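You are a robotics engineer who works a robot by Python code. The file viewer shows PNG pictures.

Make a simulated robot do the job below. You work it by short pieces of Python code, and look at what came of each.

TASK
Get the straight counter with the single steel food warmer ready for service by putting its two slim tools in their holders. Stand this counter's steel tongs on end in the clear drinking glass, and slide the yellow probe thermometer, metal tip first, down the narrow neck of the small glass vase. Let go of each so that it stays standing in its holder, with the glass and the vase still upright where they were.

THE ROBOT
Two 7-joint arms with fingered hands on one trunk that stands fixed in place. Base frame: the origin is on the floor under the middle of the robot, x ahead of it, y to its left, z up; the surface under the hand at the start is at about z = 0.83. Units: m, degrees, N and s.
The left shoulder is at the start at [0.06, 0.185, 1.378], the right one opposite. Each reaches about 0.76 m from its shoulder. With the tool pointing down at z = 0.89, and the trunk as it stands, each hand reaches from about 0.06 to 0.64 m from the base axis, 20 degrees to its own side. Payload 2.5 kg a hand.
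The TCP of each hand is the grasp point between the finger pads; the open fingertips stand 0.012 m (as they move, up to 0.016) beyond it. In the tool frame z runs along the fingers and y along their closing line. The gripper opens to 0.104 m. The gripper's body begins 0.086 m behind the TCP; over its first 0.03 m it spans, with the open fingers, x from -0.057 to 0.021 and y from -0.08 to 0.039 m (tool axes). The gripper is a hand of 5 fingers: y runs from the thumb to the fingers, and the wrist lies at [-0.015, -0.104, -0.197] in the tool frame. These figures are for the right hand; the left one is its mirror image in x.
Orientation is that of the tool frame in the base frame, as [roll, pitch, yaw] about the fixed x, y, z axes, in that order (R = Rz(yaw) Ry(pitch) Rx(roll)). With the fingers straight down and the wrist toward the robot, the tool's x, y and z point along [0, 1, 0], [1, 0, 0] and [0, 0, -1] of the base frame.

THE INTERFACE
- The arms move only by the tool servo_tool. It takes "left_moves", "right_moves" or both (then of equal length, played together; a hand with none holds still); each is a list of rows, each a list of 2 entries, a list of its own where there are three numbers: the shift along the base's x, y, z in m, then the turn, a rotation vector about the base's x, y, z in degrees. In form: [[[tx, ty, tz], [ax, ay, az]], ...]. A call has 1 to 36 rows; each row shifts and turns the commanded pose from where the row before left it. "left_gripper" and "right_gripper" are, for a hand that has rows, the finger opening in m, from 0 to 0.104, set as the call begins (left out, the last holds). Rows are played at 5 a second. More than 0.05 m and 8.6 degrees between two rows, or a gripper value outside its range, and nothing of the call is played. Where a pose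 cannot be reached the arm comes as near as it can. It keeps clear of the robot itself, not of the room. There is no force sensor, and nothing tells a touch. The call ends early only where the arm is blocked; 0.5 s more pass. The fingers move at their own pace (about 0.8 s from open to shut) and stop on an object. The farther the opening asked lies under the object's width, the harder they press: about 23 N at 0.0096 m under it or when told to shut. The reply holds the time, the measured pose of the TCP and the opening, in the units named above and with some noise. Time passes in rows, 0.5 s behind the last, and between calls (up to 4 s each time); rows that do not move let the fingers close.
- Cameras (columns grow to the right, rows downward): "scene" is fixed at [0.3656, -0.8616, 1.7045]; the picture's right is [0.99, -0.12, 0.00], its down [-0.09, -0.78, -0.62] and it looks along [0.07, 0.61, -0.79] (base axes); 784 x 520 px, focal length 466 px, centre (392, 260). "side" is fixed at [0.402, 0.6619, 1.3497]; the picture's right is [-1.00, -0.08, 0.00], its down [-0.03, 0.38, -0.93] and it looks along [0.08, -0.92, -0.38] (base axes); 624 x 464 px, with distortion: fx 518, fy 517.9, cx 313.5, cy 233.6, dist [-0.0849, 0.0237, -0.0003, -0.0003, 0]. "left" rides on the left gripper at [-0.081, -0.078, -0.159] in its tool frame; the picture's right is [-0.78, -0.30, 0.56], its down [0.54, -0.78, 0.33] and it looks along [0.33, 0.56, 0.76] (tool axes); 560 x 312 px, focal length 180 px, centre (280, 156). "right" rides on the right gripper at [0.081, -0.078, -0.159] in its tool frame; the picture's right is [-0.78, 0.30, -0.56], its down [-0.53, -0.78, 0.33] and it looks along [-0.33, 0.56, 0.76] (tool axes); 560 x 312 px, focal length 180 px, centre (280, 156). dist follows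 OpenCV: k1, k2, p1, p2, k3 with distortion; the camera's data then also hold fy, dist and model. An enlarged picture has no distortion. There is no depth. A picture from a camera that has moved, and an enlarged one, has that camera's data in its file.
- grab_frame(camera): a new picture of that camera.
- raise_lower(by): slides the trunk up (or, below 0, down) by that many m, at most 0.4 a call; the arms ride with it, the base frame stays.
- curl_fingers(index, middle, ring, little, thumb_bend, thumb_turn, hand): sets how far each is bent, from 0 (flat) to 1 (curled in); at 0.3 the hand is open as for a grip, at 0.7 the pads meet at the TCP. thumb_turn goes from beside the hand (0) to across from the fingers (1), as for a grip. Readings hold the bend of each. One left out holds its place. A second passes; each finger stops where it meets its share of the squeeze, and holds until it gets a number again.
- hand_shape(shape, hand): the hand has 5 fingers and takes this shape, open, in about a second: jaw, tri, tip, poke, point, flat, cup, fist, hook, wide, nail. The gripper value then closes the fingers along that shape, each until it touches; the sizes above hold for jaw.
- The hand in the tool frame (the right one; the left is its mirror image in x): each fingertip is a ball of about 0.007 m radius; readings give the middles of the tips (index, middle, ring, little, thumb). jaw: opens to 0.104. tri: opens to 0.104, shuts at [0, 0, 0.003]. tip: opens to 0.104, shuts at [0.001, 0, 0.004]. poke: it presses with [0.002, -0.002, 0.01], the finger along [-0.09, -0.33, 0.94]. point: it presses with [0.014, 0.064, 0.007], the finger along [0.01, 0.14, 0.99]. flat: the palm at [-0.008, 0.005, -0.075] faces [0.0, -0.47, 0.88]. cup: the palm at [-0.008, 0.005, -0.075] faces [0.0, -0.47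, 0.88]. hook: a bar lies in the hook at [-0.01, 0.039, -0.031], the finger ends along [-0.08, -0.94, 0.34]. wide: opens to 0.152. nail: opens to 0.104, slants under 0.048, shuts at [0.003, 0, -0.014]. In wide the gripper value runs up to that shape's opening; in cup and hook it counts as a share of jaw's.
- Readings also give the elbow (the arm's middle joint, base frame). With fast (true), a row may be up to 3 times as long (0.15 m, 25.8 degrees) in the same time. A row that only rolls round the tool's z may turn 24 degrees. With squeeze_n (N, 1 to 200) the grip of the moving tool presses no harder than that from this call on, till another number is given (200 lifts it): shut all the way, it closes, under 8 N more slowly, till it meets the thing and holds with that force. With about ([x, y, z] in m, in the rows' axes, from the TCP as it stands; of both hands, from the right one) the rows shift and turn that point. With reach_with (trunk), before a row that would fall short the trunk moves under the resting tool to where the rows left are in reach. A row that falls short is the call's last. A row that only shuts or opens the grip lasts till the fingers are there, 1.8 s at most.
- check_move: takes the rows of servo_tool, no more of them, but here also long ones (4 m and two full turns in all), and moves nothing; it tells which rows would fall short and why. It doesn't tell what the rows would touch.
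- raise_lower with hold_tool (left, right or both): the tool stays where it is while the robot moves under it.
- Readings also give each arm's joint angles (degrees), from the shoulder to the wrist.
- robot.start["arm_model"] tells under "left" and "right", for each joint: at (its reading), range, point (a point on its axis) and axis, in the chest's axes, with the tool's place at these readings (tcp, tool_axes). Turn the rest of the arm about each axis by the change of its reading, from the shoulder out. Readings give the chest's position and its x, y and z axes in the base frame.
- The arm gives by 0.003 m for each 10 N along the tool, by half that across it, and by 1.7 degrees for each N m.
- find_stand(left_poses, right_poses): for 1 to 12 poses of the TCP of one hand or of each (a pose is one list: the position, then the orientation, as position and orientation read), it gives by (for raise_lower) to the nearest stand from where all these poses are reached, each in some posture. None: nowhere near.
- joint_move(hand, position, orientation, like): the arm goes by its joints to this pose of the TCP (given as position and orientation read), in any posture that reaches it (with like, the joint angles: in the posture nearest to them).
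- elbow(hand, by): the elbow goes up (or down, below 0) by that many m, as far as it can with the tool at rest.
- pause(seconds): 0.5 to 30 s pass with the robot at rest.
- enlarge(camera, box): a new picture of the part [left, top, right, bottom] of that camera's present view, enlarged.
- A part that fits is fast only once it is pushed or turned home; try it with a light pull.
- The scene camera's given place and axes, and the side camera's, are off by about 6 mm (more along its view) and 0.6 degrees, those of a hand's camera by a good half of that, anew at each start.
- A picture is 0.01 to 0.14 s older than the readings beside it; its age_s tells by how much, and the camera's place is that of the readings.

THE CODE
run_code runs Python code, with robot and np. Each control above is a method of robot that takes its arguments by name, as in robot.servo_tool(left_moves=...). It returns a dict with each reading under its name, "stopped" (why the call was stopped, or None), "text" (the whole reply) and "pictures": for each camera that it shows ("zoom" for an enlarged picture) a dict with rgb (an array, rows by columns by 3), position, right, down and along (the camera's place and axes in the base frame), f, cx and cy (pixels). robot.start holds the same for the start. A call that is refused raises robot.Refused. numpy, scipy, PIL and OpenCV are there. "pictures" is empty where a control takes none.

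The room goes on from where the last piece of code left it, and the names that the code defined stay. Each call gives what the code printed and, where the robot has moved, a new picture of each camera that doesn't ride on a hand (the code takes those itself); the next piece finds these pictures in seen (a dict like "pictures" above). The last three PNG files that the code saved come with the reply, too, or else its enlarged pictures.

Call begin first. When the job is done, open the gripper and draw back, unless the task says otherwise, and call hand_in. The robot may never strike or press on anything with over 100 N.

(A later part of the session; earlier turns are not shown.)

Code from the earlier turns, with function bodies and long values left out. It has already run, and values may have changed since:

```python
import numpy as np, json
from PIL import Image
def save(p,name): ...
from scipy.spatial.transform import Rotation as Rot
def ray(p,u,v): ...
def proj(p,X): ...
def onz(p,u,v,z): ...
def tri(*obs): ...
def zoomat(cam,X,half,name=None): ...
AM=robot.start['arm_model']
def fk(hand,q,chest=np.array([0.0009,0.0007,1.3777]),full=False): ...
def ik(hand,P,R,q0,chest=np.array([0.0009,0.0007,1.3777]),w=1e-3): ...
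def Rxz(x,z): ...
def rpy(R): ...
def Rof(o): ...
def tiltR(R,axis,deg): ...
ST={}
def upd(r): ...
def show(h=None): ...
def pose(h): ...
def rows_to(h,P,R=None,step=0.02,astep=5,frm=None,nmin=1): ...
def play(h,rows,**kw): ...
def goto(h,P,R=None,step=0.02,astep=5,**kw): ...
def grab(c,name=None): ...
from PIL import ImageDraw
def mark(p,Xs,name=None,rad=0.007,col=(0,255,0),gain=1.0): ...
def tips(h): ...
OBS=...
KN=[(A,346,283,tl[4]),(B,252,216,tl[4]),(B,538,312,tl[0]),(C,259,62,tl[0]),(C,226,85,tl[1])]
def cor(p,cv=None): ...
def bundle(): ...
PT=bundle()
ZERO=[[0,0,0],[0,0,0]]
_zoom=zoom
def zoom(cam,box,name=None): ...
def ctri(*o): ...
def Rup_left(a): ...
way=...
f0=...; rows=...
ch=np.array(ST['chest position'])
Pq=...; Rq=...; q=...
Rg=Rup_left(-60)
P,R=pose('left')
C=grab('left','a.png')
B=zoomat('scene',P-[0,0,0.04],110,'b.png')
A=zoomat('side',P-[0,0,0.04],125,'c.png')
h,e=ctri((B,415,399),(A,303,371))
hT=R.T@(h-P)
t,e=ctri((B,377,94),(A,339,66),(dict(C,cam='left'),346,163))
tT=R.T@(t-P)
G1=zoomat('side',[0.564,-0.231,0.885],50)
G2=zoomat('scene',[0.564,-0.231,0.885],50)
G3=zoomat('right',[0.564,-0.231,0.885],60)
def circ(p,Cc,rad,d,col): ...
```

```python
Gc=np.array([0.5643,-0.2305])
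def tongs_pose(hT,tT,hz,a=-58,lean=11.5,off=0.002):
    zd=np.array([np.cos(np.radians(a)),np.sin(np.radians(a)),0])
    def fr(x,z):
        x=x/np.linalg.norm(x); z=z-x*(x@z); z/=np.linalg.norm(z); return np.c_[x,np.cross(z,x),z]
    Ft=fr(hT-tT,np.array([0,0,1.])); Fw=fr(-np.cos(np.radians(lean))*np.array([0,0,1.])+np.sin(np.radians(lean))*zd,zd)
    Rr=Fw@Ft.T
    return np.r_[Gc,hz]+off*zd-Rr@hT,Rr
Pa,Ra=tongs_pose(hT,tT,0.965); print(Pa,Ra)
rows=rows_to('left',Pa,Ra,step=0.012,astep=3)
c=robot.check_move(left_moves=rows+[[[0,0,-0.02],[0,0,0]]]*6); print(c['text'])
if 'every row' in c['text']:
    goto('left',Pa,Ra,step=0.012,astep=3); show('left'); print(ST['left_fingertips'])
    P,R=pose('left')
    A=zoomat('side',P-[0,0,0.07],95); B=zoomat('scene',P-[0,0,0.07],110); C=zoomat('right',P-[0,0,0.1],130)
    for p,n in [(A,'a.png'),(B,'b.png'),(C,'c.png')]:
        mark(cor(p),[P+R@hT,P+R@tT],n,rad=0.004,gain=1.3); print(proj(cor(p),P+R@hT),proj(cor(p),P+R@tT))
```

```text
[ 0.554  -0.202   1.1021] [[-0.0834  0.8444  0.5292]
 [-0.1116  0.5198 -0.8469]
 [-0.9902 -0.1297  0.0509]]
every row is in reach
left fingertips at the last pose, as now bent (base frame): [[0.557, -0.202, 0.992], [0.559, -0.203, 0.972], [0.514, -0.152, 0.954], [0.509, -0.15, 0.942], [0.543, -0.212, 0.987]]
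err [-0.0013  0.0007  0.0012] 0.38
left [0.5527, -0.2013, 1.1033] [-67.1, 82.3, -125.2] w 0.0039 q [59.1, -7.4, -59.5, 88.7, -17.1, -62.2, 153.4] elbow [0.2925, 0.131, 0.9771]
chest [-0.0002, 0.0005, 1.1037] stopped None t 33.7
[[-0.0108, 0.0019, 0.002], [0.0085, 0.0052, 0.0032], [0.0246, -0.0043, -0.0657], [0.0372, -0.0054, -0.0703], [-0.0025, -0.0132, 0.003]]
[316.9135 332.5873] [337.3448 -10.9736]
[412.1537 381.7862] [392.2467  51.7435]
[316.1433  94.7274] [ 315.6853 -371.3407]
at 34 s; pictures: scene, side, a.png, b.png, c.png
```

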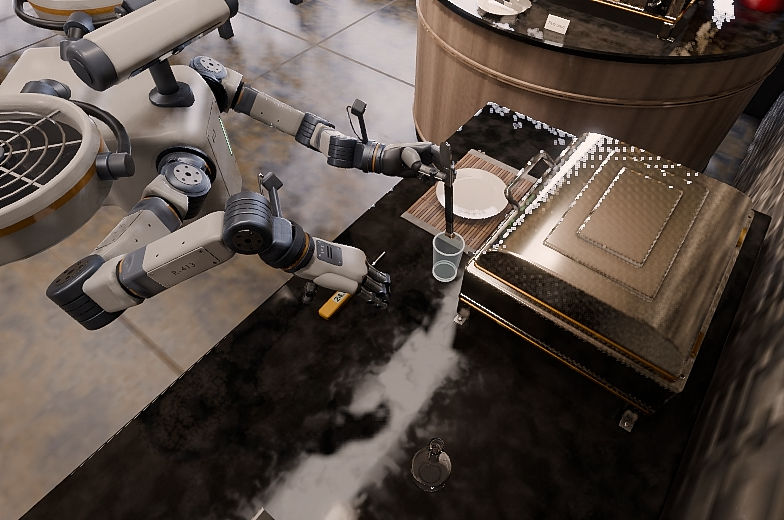

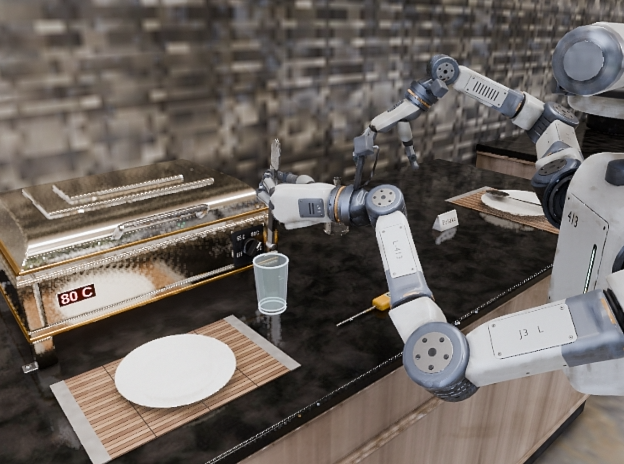

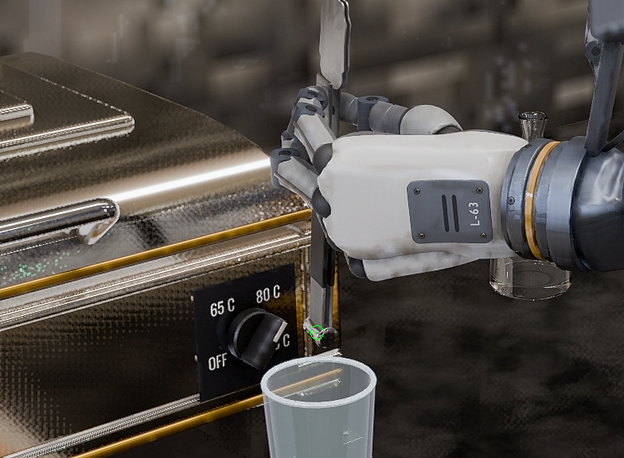

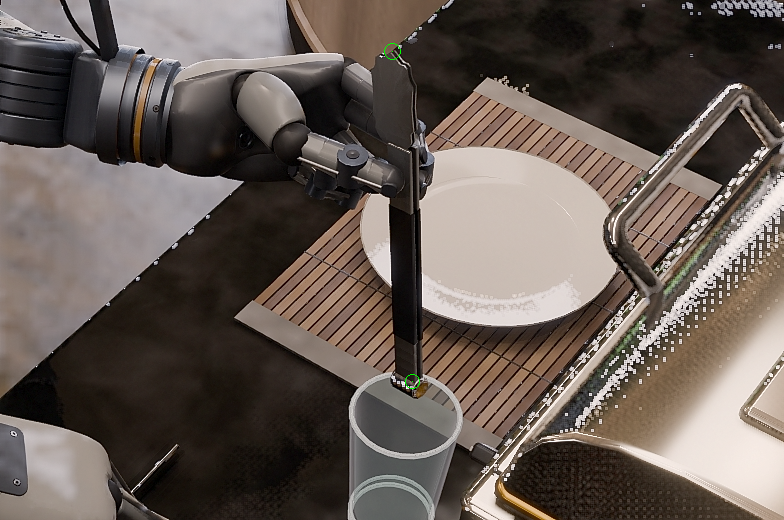

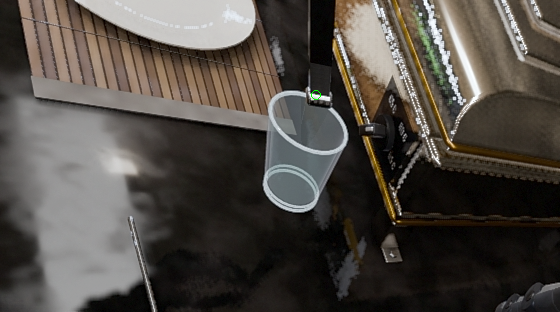

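```python
h,e=ctri((A,319,334),(B,409,386),(C,319,99)); hT=R.T@(h-P); print(h,e,hT)
Pb,Rb=tongs_pose(hT,tT,0.868); print(Pb)
goto('left',Pb,Rb,step=0.008,astep=3); show('left'); print(ST['left_fingertips'])
P,R=pose('left'); X=[*Gc,0.9]
A=zoomat('side',X,60); B=zoomat('scene',X,60); C=zoomat('right',X,75)
for p,n in [(A,'a.png'),(B,'b.png'),(C,'c.png')]:
    mark(cor(p),[P+R@hT],n,rad=0.002,gain=1.3); print(proj(cor(p),P+R@hT))
```

```text
[ 0.5638 -0.2338  0.9648] [0.0007, 0.0011, 0.001] [0.1399 0.0095 0.0261]
[ 0.5543 -0.2009  1.0067]
err [ 0.0005 -0.0021  0.0002] 0.1
left [0.5548, -0.203, 1.0069] [-68.4, 82.7, -126.6] w 0.0024 q [56.2, -2.1, -74.0, 83.1, -27.0, -56.7, 173.2] elbow [0.2883, 0.1545, 0.9623]
chest [0.0013, 0.0002, 1.1038] stopped None t 36.5
[[-0.0108, 0.0019, 0.002], [0.007, 0.0053, 0.0031], [0.0246, -0.0043, -0.0657], [0.0372, -0.0054, -0.0703], [-0.0019, -0.0136, 0.0031]]
[331.243  321.1313]
[392.3673 340.7368]
[280.3978 199.4749]
at 37 s; pictures: scene, side, a.png, b.png, c.png
```

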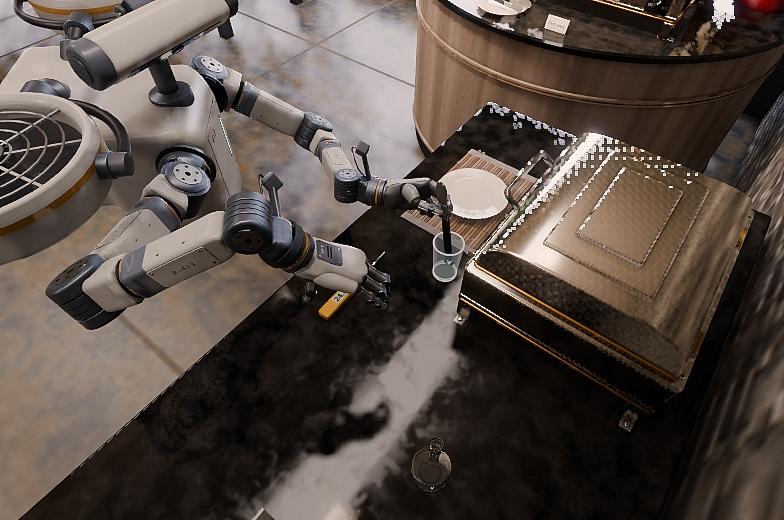

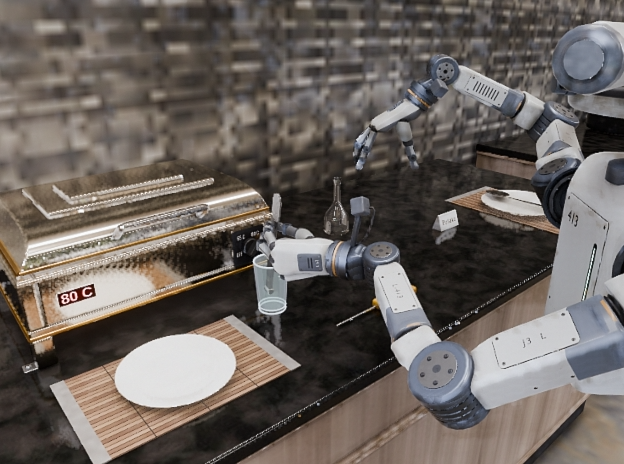

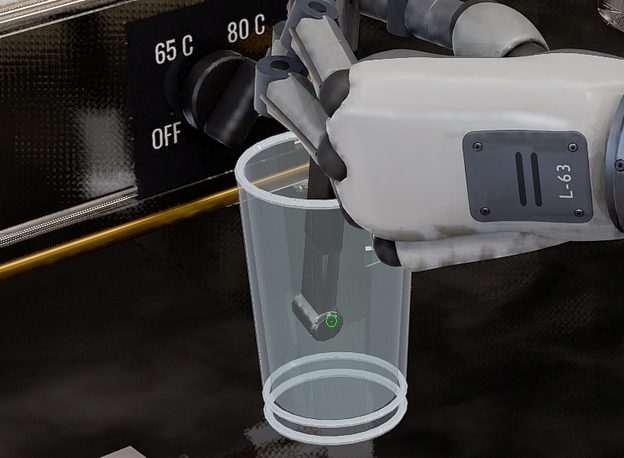

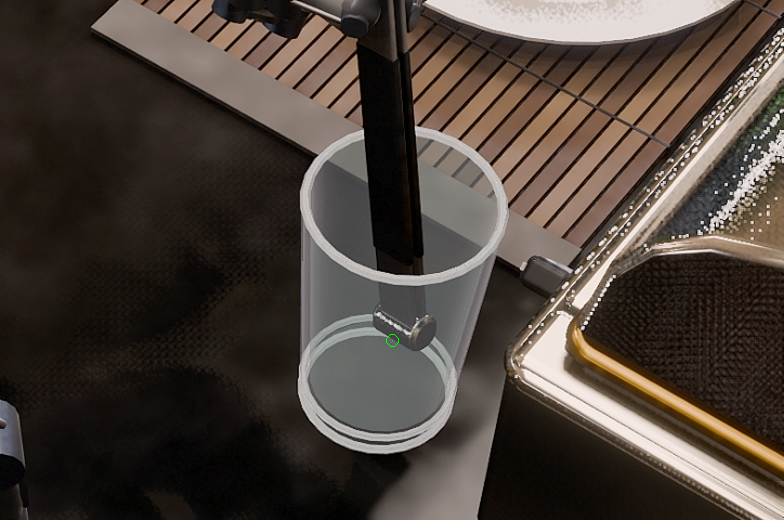

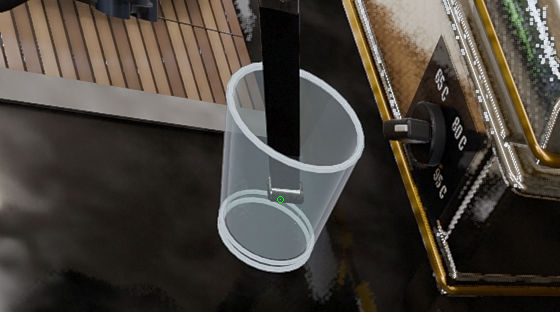

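```python
h,e=ctri((A,319,316),(B,405,327),(C,286,194)); hT=R.T@(h-P); print(h,e,hT)
gT=np.array([0,-0.0058,0.0037]); tT=gT+(gT-hT)*0.5
Pc,Rc=tongs_pose(hT,tT,0.851,a=-56); print(Pc,np.degrees(Rot.from_matrix(Rc@R.T).as_rotvec()))
rows=rows_to('left',Pc,Rc,step=0.004,astep=1)
zd=np.array([np.cos(np.radians(-56)),np.sin(np.radians(-56)),0])
print(robot.check_move(left_moves=rows+[[(-zd*0.01).tolist(),[0,0,0]]]*7)['text'])
print(ik('left',Pc,Rc,np.array(ST['left_joint angles']),chest=np.array(ST['chest position'])))
```

```text
[ 0.5704 -0.2335  0.8713] [0.0005, 0.0017, 0.0017] [0.1365 0.0133 0.0278]
[ 0.5525 -0.2028  0.9872] [0.2818 1.5811 1.9971]
every row is in reach
left fingertips at the last pose, as now bent (base frame): [[0.517, -0.144, 0.997], [0.518, -0.145, 0.978], [0.471, -0.095, 0.96], [0.466, -0.092, 0.948], [0.503, -0.154, 0.99]]
(array([ 50.4607,  -4.5193, -70.3423,  82.0752, -30.7907, -57.0594, 170.    ]), np.float64(9.136909358868737e-09), np.float64(2.6665734389710373e-05))
at 37 s; pictures: scene, side
```

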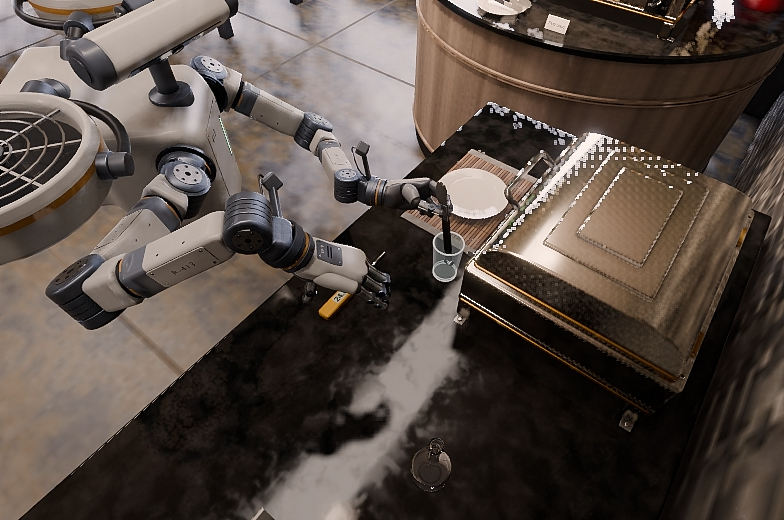

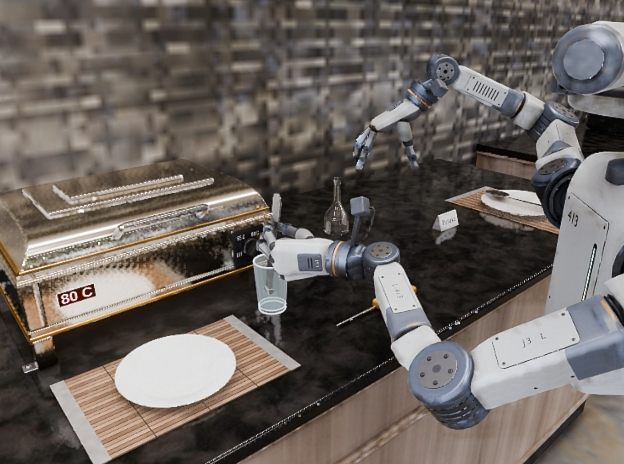

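```python
goto('left',Pc,Rc,step=0.003,astep=1); show('left'); print(ST['left_fingertips'])
P,R=pose('left'); X=[*Gc,0.89]
A=zoomat('side',X,52); B=zoomat('scene',X,55); C=zoomat('right',X,65)
for p,n in [(A,'a.png'),(B,'b.png'),(C,'c.png')]:
    im=mark(cor(p),[P+R@hT],None,rad=0.002,gain=1.3); d=ImageDraw.Draw(im); circ(p,PT['gtop'],0.033,d,(255,0,0)); im.save(n); print(proj(cor(p),P+R@hT))
```

```text
err [ 0.0006  0.0017 -0.0015] 0.1
left [0.5531, -0.2011, 0.9857] [-78.3, 81.8, -134.4] w 0.0022 q [53.3, -3.4, -73.9, 81.8, -29.2, -58.3, 173.6] elbow [0.2768, 0.1518, 0.9479]
chest [0.0012, 0.0001, 1.1037] stopped None t 38.2
[[-0.0108, 0.0019, 0.002], [0.007, 0.0053, 0.0031], [0.0246, -0.0043, -0.0657], [0.0372, -0.0054, -0.0703], [-0.0029, -0.0137, 0.003]]
[334.6842 361.3226]
[384.4031 357.4038]
[267.6648 209.1245]
at 38 s; pictures: scene, side, a.png, b.png, c.png
```

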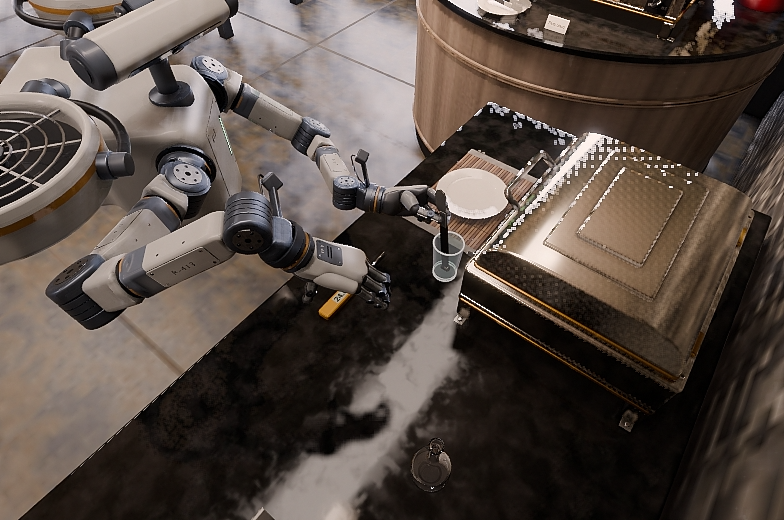

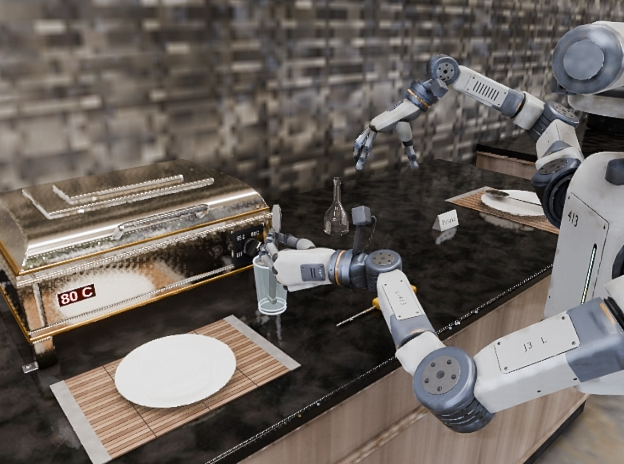

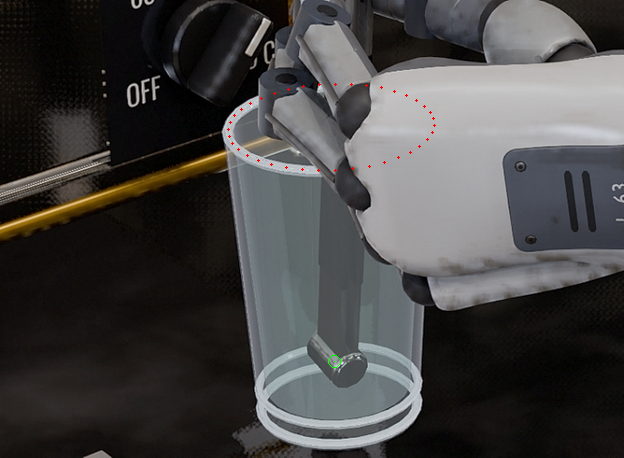

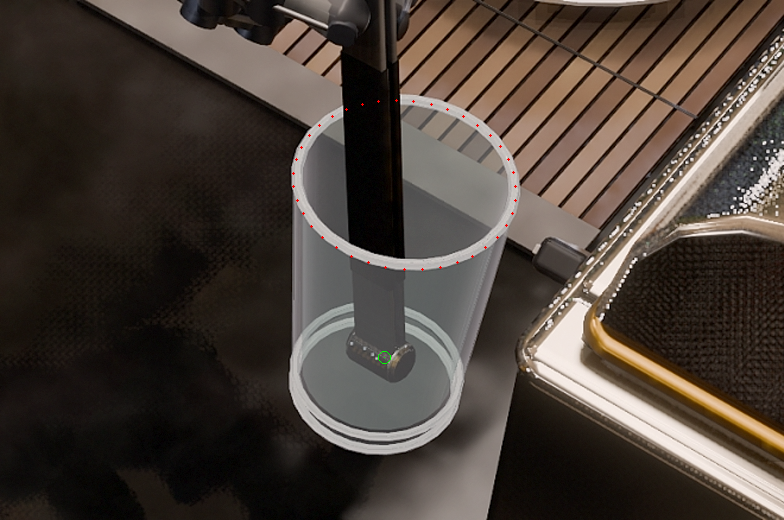

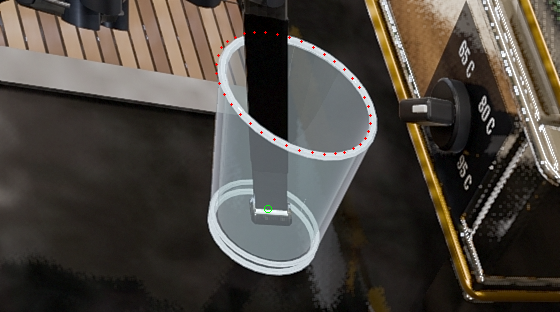

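```python
play('left',[[[0,0,-0.001],[0,0,0]]])
for w in [0.012,0.022,0.032,0.042,0.052,0.066]:
    play('left',[ZERO]*2,left_gripper=w); print(w,ST['left_gripper_width'],ST['left_position'])
print(ST['left_fingertips'])
X=[*Gc,0.945]
A=zoomat('side',X,90,'a.png'); B=zoomat('scene',X,85,'b.png'); C=grab('left','c.png')
```

```text
0.012 0.0138 [0.5533, -0.2012, 0.9846]
0.022 0.0214 [0.5533, -0.2012, 0.9841]
0.032 0.0304 [0.5531, -0.2019, 0.9855]
0.042 0.0407 [0.5532, -0.2019, 0.9854]
0.052 0.052 [0.5531, -0.2019, 0.9856]
0.066 0.063 [0.5531, -0.2019, 0.9855]
[[-0.0081, 0.0403, 0.004], [0.0091, 0.0406, 0.0035], [0.0256, -0.0066, -0.0547], [0.0355, -0.0082, -0.0621], [0.0002, -0.0403, 0.0012]]
at 46 s; pictures: scene, side, a.png, b.png, c.png
```

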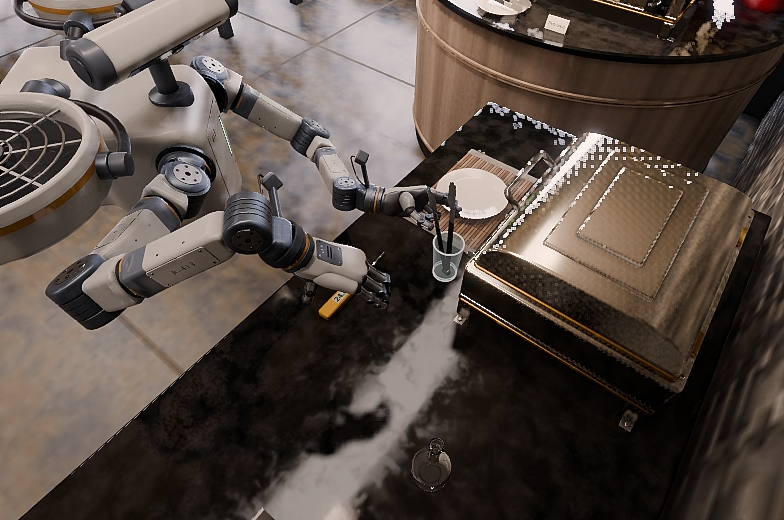

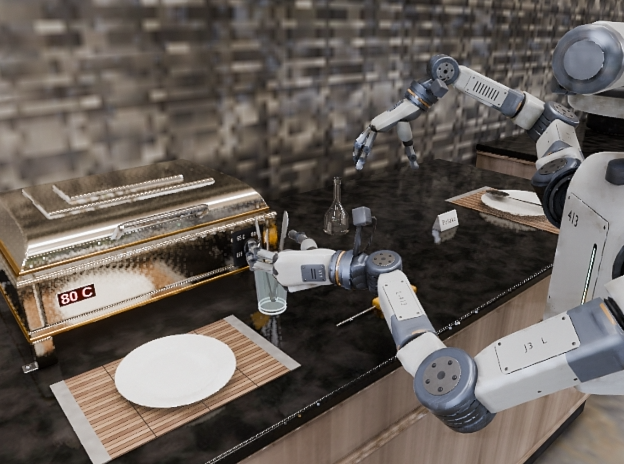

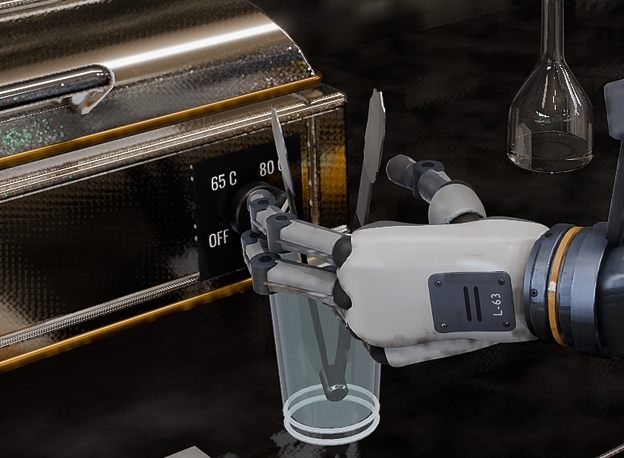

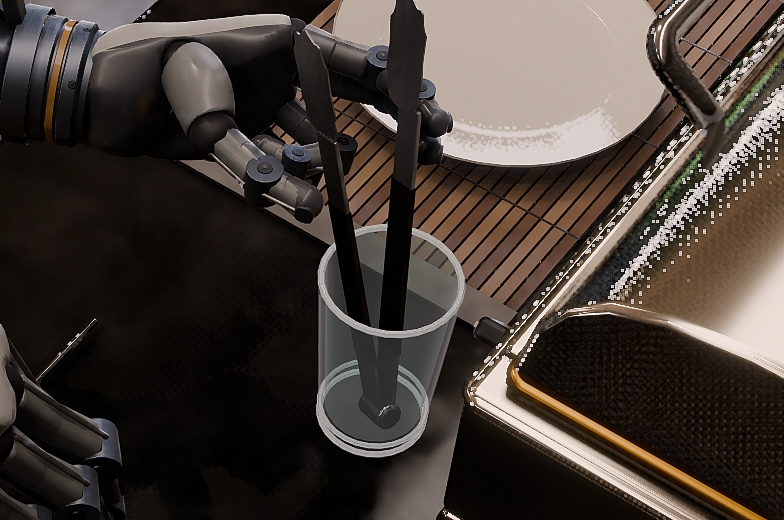

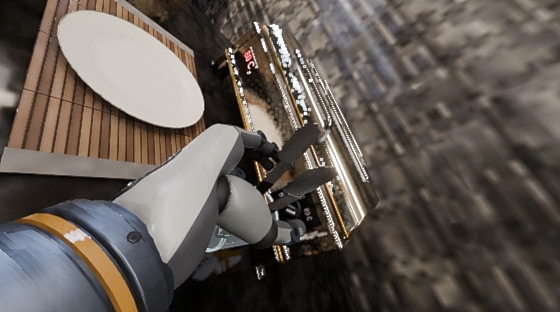

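```python
play('left',[ZERO]*2,left_gripper=0.085)
play('left',[[(-zd*0.006+[0,0,0.001]).tolist(),[0,0,0]]]*6+[[(-zd*0.012+[0,0,0.004]).tolist(),[0,0,0]]]*6); show('left')
A=zoomat('side',X,90,'a.png'); B=zoomat('scene',X,95,'b.png'); C=zoomat('right',X,150,'c.png')
```

```text
left [0.4918, -0.1128, 1.0138] [-79.1, 81.9, -135.2] w 0.0816 q [40.6, 12.3, -64.0, 115.1, -26.1, -66.5, 156.6] elbow [0.2387, 0.2259, 0.9084]
chest [0.0008, 0.0007, 1.1046] stopped None t 49.8
at 50 s; pictures: scene, side, a.png, b.png, c.png
```

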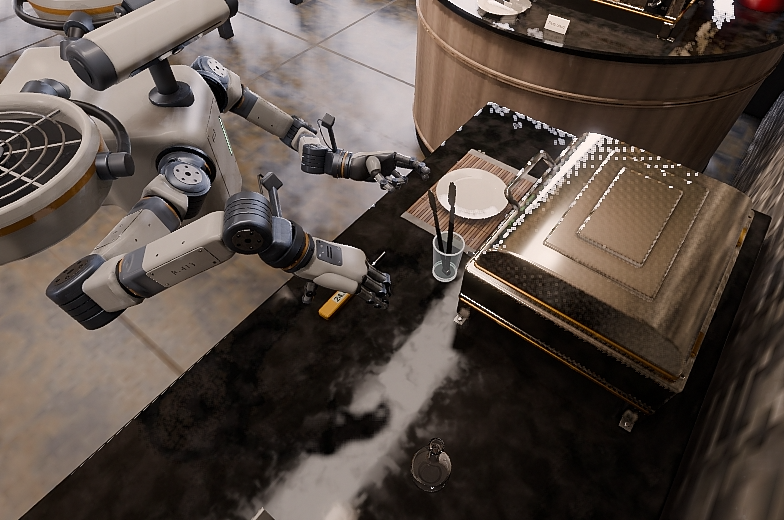

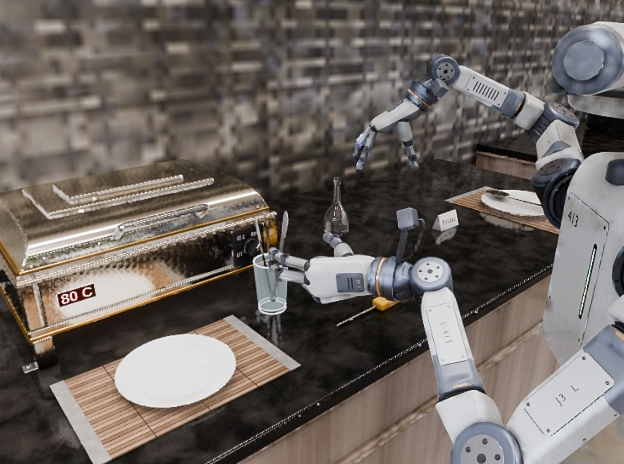

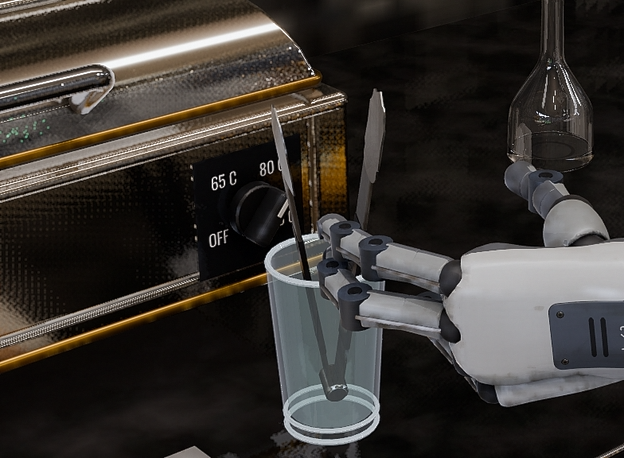

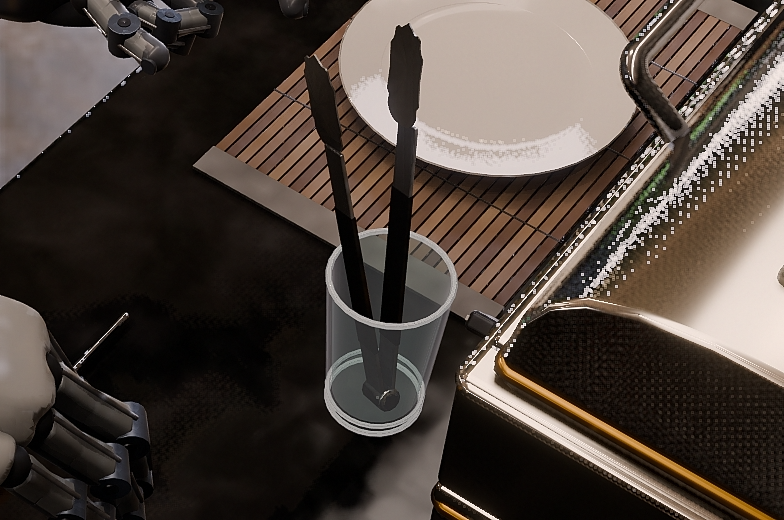

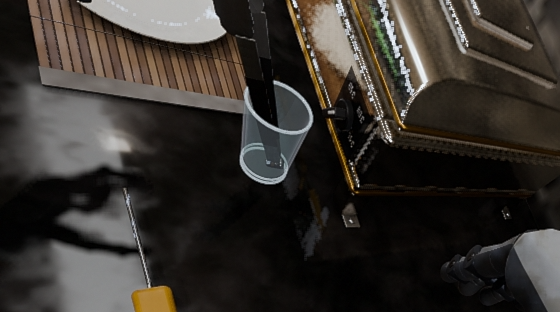

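```python
Rdown=Rof([180,0,90])
goto('left',[0.48,0.02,1.06],None,step=0.02)
rows=rows_to('left',[0.36,0.33,1.0],Rxz([-0.5,0.866,0],[0,0,-1]),step=0.02,astep=6); c=robot.check_move(left_moves=rows); print(c['text'])
if 'every row' in c['text']: play('left',rows)
show()
tax=PT['ptip']-PT['proot']; tax[2]=0; tax/=np.linalg.norm(tax)
Lc=(PT['lab1']+PT['lab2']+PT['lab3']+PT['lab4'])/4; print(tax,Lc,(PT['proot']-Lc)@tax,np.cross(tax,PT['proot']-Lc)[2])
Pt=PT['proot']-0.055*tax; Pt[2]=0.846
Vm=PT['vmouth'].copy()
def hv(a): return np.array([np.cos(np.radians(a)),np.sin(np.radians(a)),0])
rg=np.array(AM['right']['range'])
def best(P,R,ch,n=25):
    rs=np.random.RandomState(0); out=[]
    for i in range(n):
        q,e1,e2=ik('right',P,R,rs.uniform(rg[:,0],rg[:,1])*0.7,chest=ch,w=1e-4)
        if e1<1e-3 and e2<0.2: out.append((np.min(np.r_[q-rg[:,0],rg[:,1]-q]),q))
    out.sort(key=lambda x:-x[0]); return [(round(m),q.round(0).tolist(),fk('right',q,ch,True)[2][3].round(2).tolist()) for m,q in out[:2]]
for cz in [1.2,1.3]:
    ch=np.array([0,0,cz]); print('chest',cz)
    print(' a pick',best(Pt,Rxz(tax,[0,0,-1]),ch,10))
    print(' b pick',best(Pt,Rxz(-tax,[0,0,-1]),ch,10))
    for a in [-70,-100]: print(' a vase',a,best(Vm+[0,0,0.1],Rxz([0,0,-1],hv(a)),ch,10))
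    for a in [-10,-40]: print(' b vase',a,best(Vm+[0,0,0.1],Rxz([0,0,1],hv(a)),ch,10))
```

```text
err [0.0002 0.0005 0.0012] None
every row is in reach
left fingertips at the last pose, as now bent (base frame): [[0.407, 0.347, 0.996], [0.397, 0.362, 0.997], [0.341, 0.347, 1.055], [0.334, 0.356, 1.062], [0.315, 0.304, 0.998]]
left [0.3599, 0.3295, 1.0] [-179.8, -0.1, 119.8] w 0.0816 q [52.0, 89.9, -27.3, 133.6, 71.5, -96.2, 68.4] elbow [0.0791, 0.4526, 1.1106]
right [0.3412, -0.4284, 1.0744] [180.0, 0.0, 90.0] w 0.1036 q [57.5, 110.0, -31.4, 104.8, 106.1, -76.4, 4.0] elbow [0.0007, -0.4446, 1.1649]
chest [0.0008, 0.0008, 1.105] stopped None t 55.8
[0.6882 0.7255 0.    ] [ 0.3251 -0.2771  0.8494] 0.05104090941207331 0.0003234990238790182
chest 1.2
 a pick [(9, [-16.0, -7.0, 12.0, 135.0, -20.0, -85.0, 25.0], [0.01, -0.16, 0.94]), (9, [-16.0, -7.0, 12.0, 135.0, -20.0, -85.0, 24.0], [0.01, -0.16, 0.94])]
 b pick [(31, [68.0, 65.0, -93.0, 87.0, -65.0, 84.0, 59.0], [0.18, -0.42, 1.15]), (30, [66.0, 65.0, -90.0, 87.0, -66.0, 85.0, 59.0], [0.18, -0.42, 1.15])]
 a vase -70 [(54, [-10.0, 54.0, 29.0, 90.0, 3.0, -21.0, -42.0], [0.05, -0.41, 1.05]), (54, [-7.0, 51.0, 30.0, 90.0, 8.0, -21.0, -50.0], [0.06, -0.4, 1.04])]
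 a vase -100 [(58, [20.0, 50.0, 1.0, 82.0, -33.0, -57.0, -18.0], [0.14, -0.39, 1.04]), (57, [23.0, 34.0, 18.0, 82.0, -41.0, -47.0, -34.0], [0.16, -0.34, 1.0])]
 b vase -10 [(47, [17.0, 24.0, 52.0, 85.0, 21.0, -26.0, 71.0], [0.14, -0.31, 0.97]), (41, [27.0, 18.0, 60.0, 85.0, 27.0, -31.0, 51.0], [0.18, -0.29, 0.98])]
 b vase -40 [(41, [27.0, 18.0, 37.0, 82.0, 116.0, 41.0, -37.0], [0.19, -0.28, 0.98]), (34, [33.0, 11.0, 47.0, 82.0, -70.0, -32.0, 137.0], [0.22, -0.25, 0.99])]
chest 1.3
 a pick [(28, [-21.0, 28.0, -12.0, 116.0, -14.0, -74.0, 71.0], [-0.01, -0.31, 1.07]), (28, [28.0, 63.0, -83.0, 116.0, 4.0, -78.0, 121.0], [0.13, -0.42, 1.18])]
 b pick [(41, [58.0, 53.0, -98.0, 69.0, -63.0, 74.0, 47.0], [0.21, -0.39, 1.2]), (37, [65.0, 52.0, -110.0, 69.0, -56.0, 70.0, 45.0], [0.22, -0.39, 1.22])]
 a vase -70 [(64, [40.0, 83.0, -80.0, 77.0, -50.0, -46.0, 64.0], [0.1, -0.45, 1.26]), (63, [-3.0, 40.0, 26.0, 77.0, -20.0, -6.0, -33.0], [0.07, -0.37, 1.1])]
 a vase -100 [(63, [17.0, 40.0, 1.0, 68.0, -52.0, -48.0, -1.0], [0.14, -0.36, 1.11]), (63, [17.0, 45.0, -7.0, 68.0, -47.0, -52.0, 4.0], [0.14, -0.38, 1.12])]
 b vase -10 [(50, [7.0, 27.0, 42.0, 69.0, -2.0, -4.0, 107.0], [0.1, -0.32, 1.07]), (49, [-2.0, 39.0, 26.0, 69.0, 115.0, 14.0, 11.0], [0.07, -0.36, 1.09])]
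 b vase -40 [(44, [20.0, 21.0, 29.0, 65.0, 101.0, 42.0, -4.0], [0.16, -0.29, 1.07]), (42, [14.0, 37.0, 6.0, 65.0, 122.0, 58.0, 3.0], [0.13, -0.35, 1.1])]
at 56 s; pictures: scene, side
```

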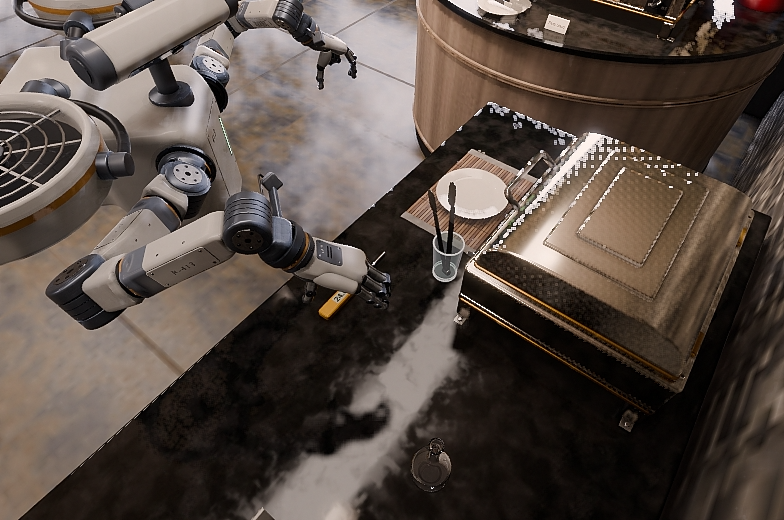

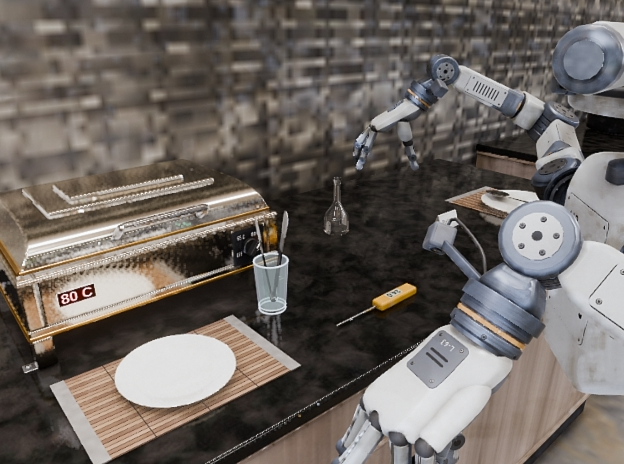

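```python
rows=rows_to('left',[0.2,0.48,0.93],Rxz([-0.866,0.5,0],[0,0,-1]),step=0.02,astep=6); c=robot.check_move(left_moves=rows); print(c['text'])
if 'every row' in c['text']: play('left',rows)
r=upd(robot.raise_lower(by=0.2)); show()
r=upd(robot.hand_shape(shape='tri',hand='right')); print(ST['right_fingertips'])
Rt=Rxz(tax,[0,0,-1]); Rv=Rxz([0,0,-1],hv(-85))
f0=pose('right'); rows=[]
for w in [(Pt+[0,0,0.12],Rt),(Pt,Rt),(Pt+[0,0,0.12],Rt),(np.array([0.40,-0.50,1.15]),Rv),(Vm+[0,0,0.18],Rv),(Vm+[0,0,0.05],Rv)]:
    rows.append([(w[0]-f0[0]).tolist(),Rot.from_matrix(w[1]@f0[1].T).as_rotvec(degrees=True).tolist()]); f0=w
print(robot.check_move(right_moves=rows)['text'])
```

```text
every row is in reach
left fingertips at the last pose, as now bent (base frame): [[0.232, 0.519, 0.927], [0.216, 0.526, 0.928], [0.175, 0.485, 0.985], [0.164, 0.49, 0.992], [0.174, 0.435, 0.928]]
STOPPED stopped in row 7 (left hand): the arm was blocked (arm near the robot's body); the commanded pose is now the measured one time_s: 57.4
left_position: [0.2948, 0.3905, 0.9714]
left_orientation: [-179.9, 0.0, 132.0]
left_gripper_width: 0.0816
left_shape: tri
left_bend: [0.37, 0.38, 0.95, 0.96, 0.39, 0.98]
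left_fingertips: [[-0.0078, 0.0501, 0.0034], [0.0093, 0.049, 0.0025], [0.0256, -0.0066, -0.0547], [0.0355, -0.0082, -0.0621], [-0.0012, -0.0509, 0.0021]]
left_joint angles: [62.1, 117.7, -51.3, 140.4, 73.2, -76.4, 73.
left [0.295, 0.3888, 1.1698] [-179.9, 0.0, 132.0] w 0.0816 q [62.3, 117.7, -51.6, 140.4, 73.0, -76.4, 73.4] elbow [-0.0321, 0.4311, 1.3691]
right [0.3396, -0.4292, 1.2744] [180.0, 0.0, 90.0] w 0.1036 q [57.9, 109.8, -31.4, 104.8, 105.9, -76.7, 4.1] elbow [0.0013, -0.4433, 1.3618]
chest [-0.0004, -0.0012, 1.3032] stopped None t 60.4
[[0.0089, 0.0577, 0.003], [-0.0089, 0.0588, 0.0041], [-0.0259, -0.0083, -0.0491], [-0.0372, -0.0086, -0.057], [0.0005, -0.0591, 0.0023]]
every row is in reach
right fingertips at the last pose, as now bent (base frame): [[0.516, -0.647, 1.022], [0.517, -0.648, 1.04], [0.446, -0.6, 1.056], [0.444, -0.594, 1.068], [0.399, -0.656, 1.031]]
at 61 s; pictures: scene, side
```

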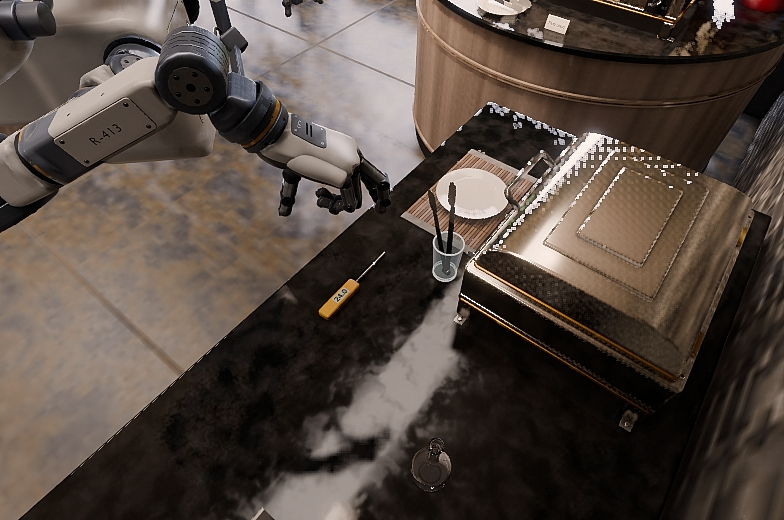

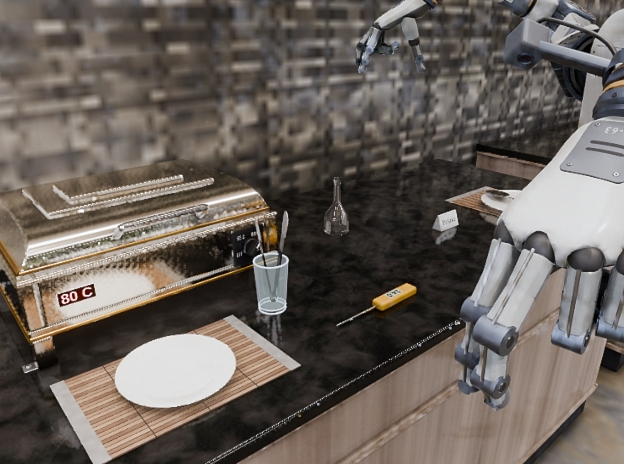

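```python
play('left',[[[0.002,0.008,-0.012],[0,0,0]]]*6)
r=upd(robot.raise_lower(by=0.07))
f0=pose('right'); rows=[]
for w in [(np.array([0.36,-0.42,1.03]),Rxz([0.34,0.94,0],[0,0,-1])),(Pt+[0,0,0.075],Rt)]:
    rows+=rows_to('right',w[0],w[1],step=0.02,astep=4,frm=f0); f0=w
c=robot.check_move(right_moves=rows); print(len(rows),c['text'])
if 'every row' in c['text']: play('right',rows,right_gripper=0.062)
show(); print(ST['right_fingertips'])
C=zoomat('right',Pt+0.04*tax,130); B=zoomat('scene',Pt+[0,0,0.03],70); A=zoomat('side',Pt+[0,0,0.03],70)
for p,n in [(A,'a.png'),(B,'b.png'),(C,'c.png')]:
    im=mark(cor(p),[tips('right')[i] for i in (0,1,4)],None,gain=1.3); d=ImageDraw.Draw(im)
    for k in ['ptip','proot','lab1','lab2','lab3','lab4']:
        u,v=proj(cor(p),PT[k]); d.ellipse([u-2,v-2,u+2,v+2],outline=(255,0,0))
    im.save(n)
```

```text
26 every row is in reach
right fingertips at the last pose, as now bent (base frame): [[0.369, -0.312, 0.918], [0.357, -0.326, 0.917], [0.298, -0.293, 0.976], [0.289, -0.301, 0.982], [0.277, -0.238, 0.919]]
left [0.3071, 0.438, 1.1698] [-179.9, -0.1, 132.0] w 0.0816 q [59.9, 116.5, -70.8, 132.2, 57.5, -60.1, 73.9] elbow [-0.0254, 0.4346, 1.4288]
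right [0.3205, -0.2794, 0.9196] [-179.9, 0.1, 46.4] w 0.0614 q [39.0, 63.0, -95.5, 117.0, 6.2, -78.3, 125.9] elbow [0.1475, -0.4197, 1.2613]
chest [0.0002, 0.0, 1.3737] stopped None t 70.1
[[0.0089, 0.0384, 0.0038], [-0.0092, 0.0377, 0.0038], [-0.0257, -0.0066, -0.0557], [-0.0364, -0.0082, -0.0623], [-0.0004, -0.0392, 0.0035]]
at 70 s; pictures: scene, side, a.png, b.png, c.png
```

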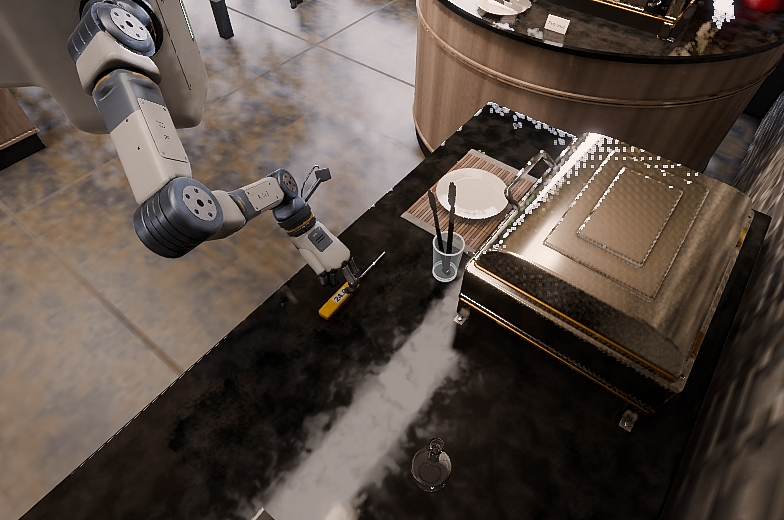

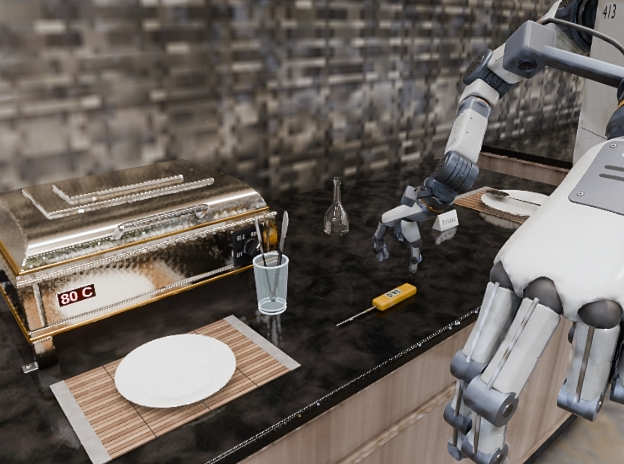

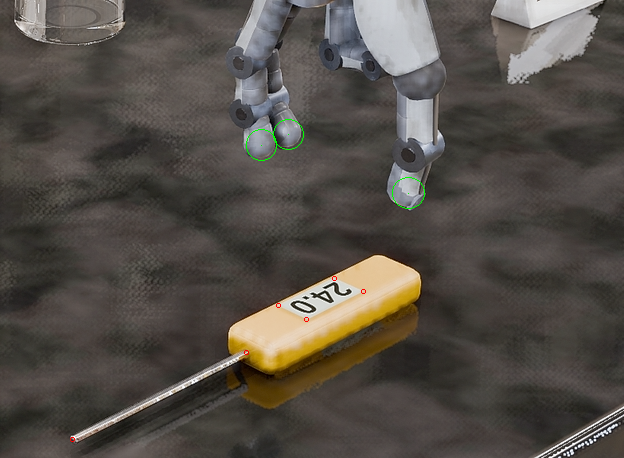

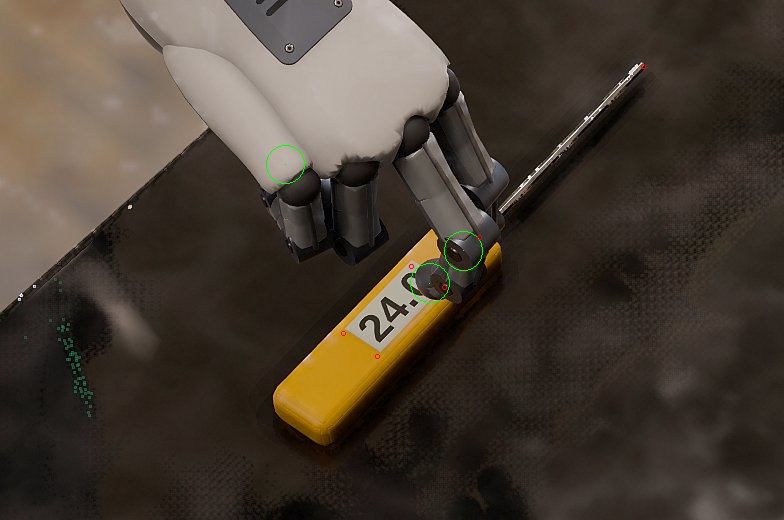

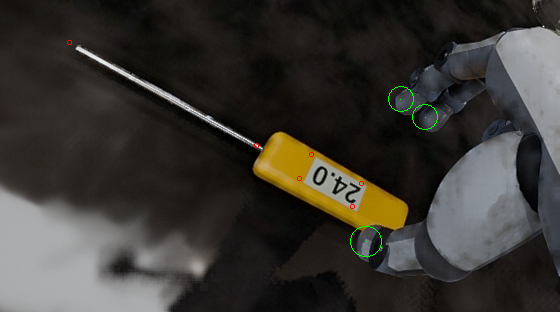

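```python
tr=tips('right')
OBS['ptip']+=[(C,77,47),(B,641,64)]; OBS['proot']+=[(C,262,149)]
OBS['lab1']+=[(C,305,182),(B,414,263)];OBS['lab2']+=[(C,316,157)];OBS['lab3']+=[(C,366,186),(B,381,353)];OBS['lab4']+=[(C,357,210),(B,347,330)]
KN+=[(C,404,101,tr[0]),(C,427,119,tr[1]),(A,261,143,tr[0]),(A,288,134,tr[1]),(A,406,192,tr[4])]
PT=bundle()
tax=PT['ptip']-PT['proot']; print(np.linalg.norm(tax),tax); tax[2]=0; tax/=np.linalg.norm(tax)
print('rear corners',onz(cor(B),274,394,0.848),onz(cor(B),327,431,0.848))
```

```text
scene [-1.3341 -1.2329 15.3099] [0.1498 0.1447 0.3376]
side [-5.7162 -4.8497  5.8381] [0.0994 0.0251 0.0705]
left [ 1.9612  0.0629 -1.5579] [ 0.0535 -0.3871 -0.0341]
right [-1.5695 -1.5533 -5.1602] [-0.3473  0.3432 -0.0486]
far top [ 0.6836 -0.023   0.8719] [0.0001, 0.0006, 0.0006, 0.0008, 0.0009, 0.0004]
far bot [ 0.6831 -0.0225  0.8556] [0.0003, 0.0002, 0.0003, 0.0002]
near top [ 0.6561 -0.0012  0.8716] [0.0002, 0.0007, 0.0002, 0.0004]
near bot [ 0.657  -0.0002  0.8556] [0.0009, 0.0007, 0.0014, 0.0014]
tip far [ 0.637  -0.0985  0.8662] [0.001, 0.0002, 0.0008, 0.0009, 0.0014]
tip near [ 0.5942 -0.065   0.8658] [0.0009, 0.0013, 0.0012, 0.0019, 0.0018]
hinge [0.7453 0.0822 0.8713] [0.0012, 0.0032, 0.0018, 0.0016]
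ptip [ 0.4331 -0.1611  0.8408] [0.001, 0.0008, 0.0009, 0.0009, 0.0011, 0.0011]
proot [ 0.3585 -0.2395  0.8407] [0.0009, 0.0005, 0.0003, 0.0009]
lab1 [ 0.3313 -0.2562  0.8499] [0.0005, 0.0004, 0.0011, 0.0004]
lab2 [ 0.3437 -0.268   0.85  ] [0.0003, 0.0003, 0.0005]
lab3 [ 0.3163 -0.2964  0.8501] [0.0005, 0.0004, 0.0008, 0.0003]
lab4 [ 0.3038 -0.2845  0.8502] [0.0004, 0.0006, 0.001, 0.0002]
vmouth [ 0.4553 -0.6509  0.9799] [0.0, 0.0]
gtop [ 0.5632 -0.2305  0.9351] [0.0003, 0.0012, 0.0011, 0.0014]
gbot [ 0.5638 -0.2311  0.8297] [0.0002, 0.0003, 0.0004]
foot [ 0.5711 -0.3582  0.8378] [0.0006, 0.001, 0.0013]
known [array([-1. , -2.1]), array([1.6, 0.7]), array([-0.2,  0.5]), array([-0.5,  0.5]), array([-0.4,  0.2]), array([ 0.6, -0.1]), array([ 1. , -0.4]), array([-0.8,  0.9]), array([-0.8,  0.2]), array([0.2, 0.5])]
0.10821920899803067 [0.0746 0.0784 0.0001]
rear corners [ 0.2751 -0.3087  0.848 ] [ 0.2944 -0.3275  0.848 ]
at 70 s; pictures: none, as the robot has not moved
```

```python
Lc=(PT['lab1']+PT['lab2']+PT['lab3']+PT['lab4'])/4
Pt=Lc-0.004*tax; Pt[2]=0.8455; Rt=Rxz(tax,[0,0,-1]); print(Pt)
goto('right',Pt+[0,0,0.02],Rt,step=0.01,right_gripper=0.054)
ps=[]
for i in range(3):
    upd(robot.pause(seconds=0.5)); ps.append(ST['right_position'])
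print(ps)
Pm=np.mean(ps,0); d=Pt-Pm
play('right',[[(d/6).tolist(),[0,0,0]]]*6); show('right'); print(tips('right'))
C=zoomat('right',Pt+0.02*tax,110,'a.png'); B=zoomat('scene',Pt,60,'b.png'); A=zoomat('side',Pt,50,'c.png')
```

```text
[ 0.321  -0.2792  0.8455]
err [-0.0015 -0.0008  0.0024] 0.21
[[0.3196, -0.2797, 0.8682], [0.3197, -0.2798, 0.8683], [0.3197, -0.2798, 0.8683]]
right [0.3223, -0.2776, 0.8444] [-179.8, -0.1, 46.6] w 0.0536 q [33.8, 52.7, -97.8, 98.2, 1.1, -69.5, 131.5] elbow [0.1552, -0.3879, 1.2213]
chest [0.0003, 0.0, 1.3741] stopped None t 74.8
[array([ 0.3535, -0.2945,  0.8404]), array([ 0.3409, -0.3084,  0.8407]), array([ 0.2999, -0.2919,  0.9001]), array([ 0.2918, -0.2988,  0.9051]), array([ 0.2973, -0.2532,  0.8413])]
at 75 s; pictures: scene, side, a.png, b.png, c.png
```

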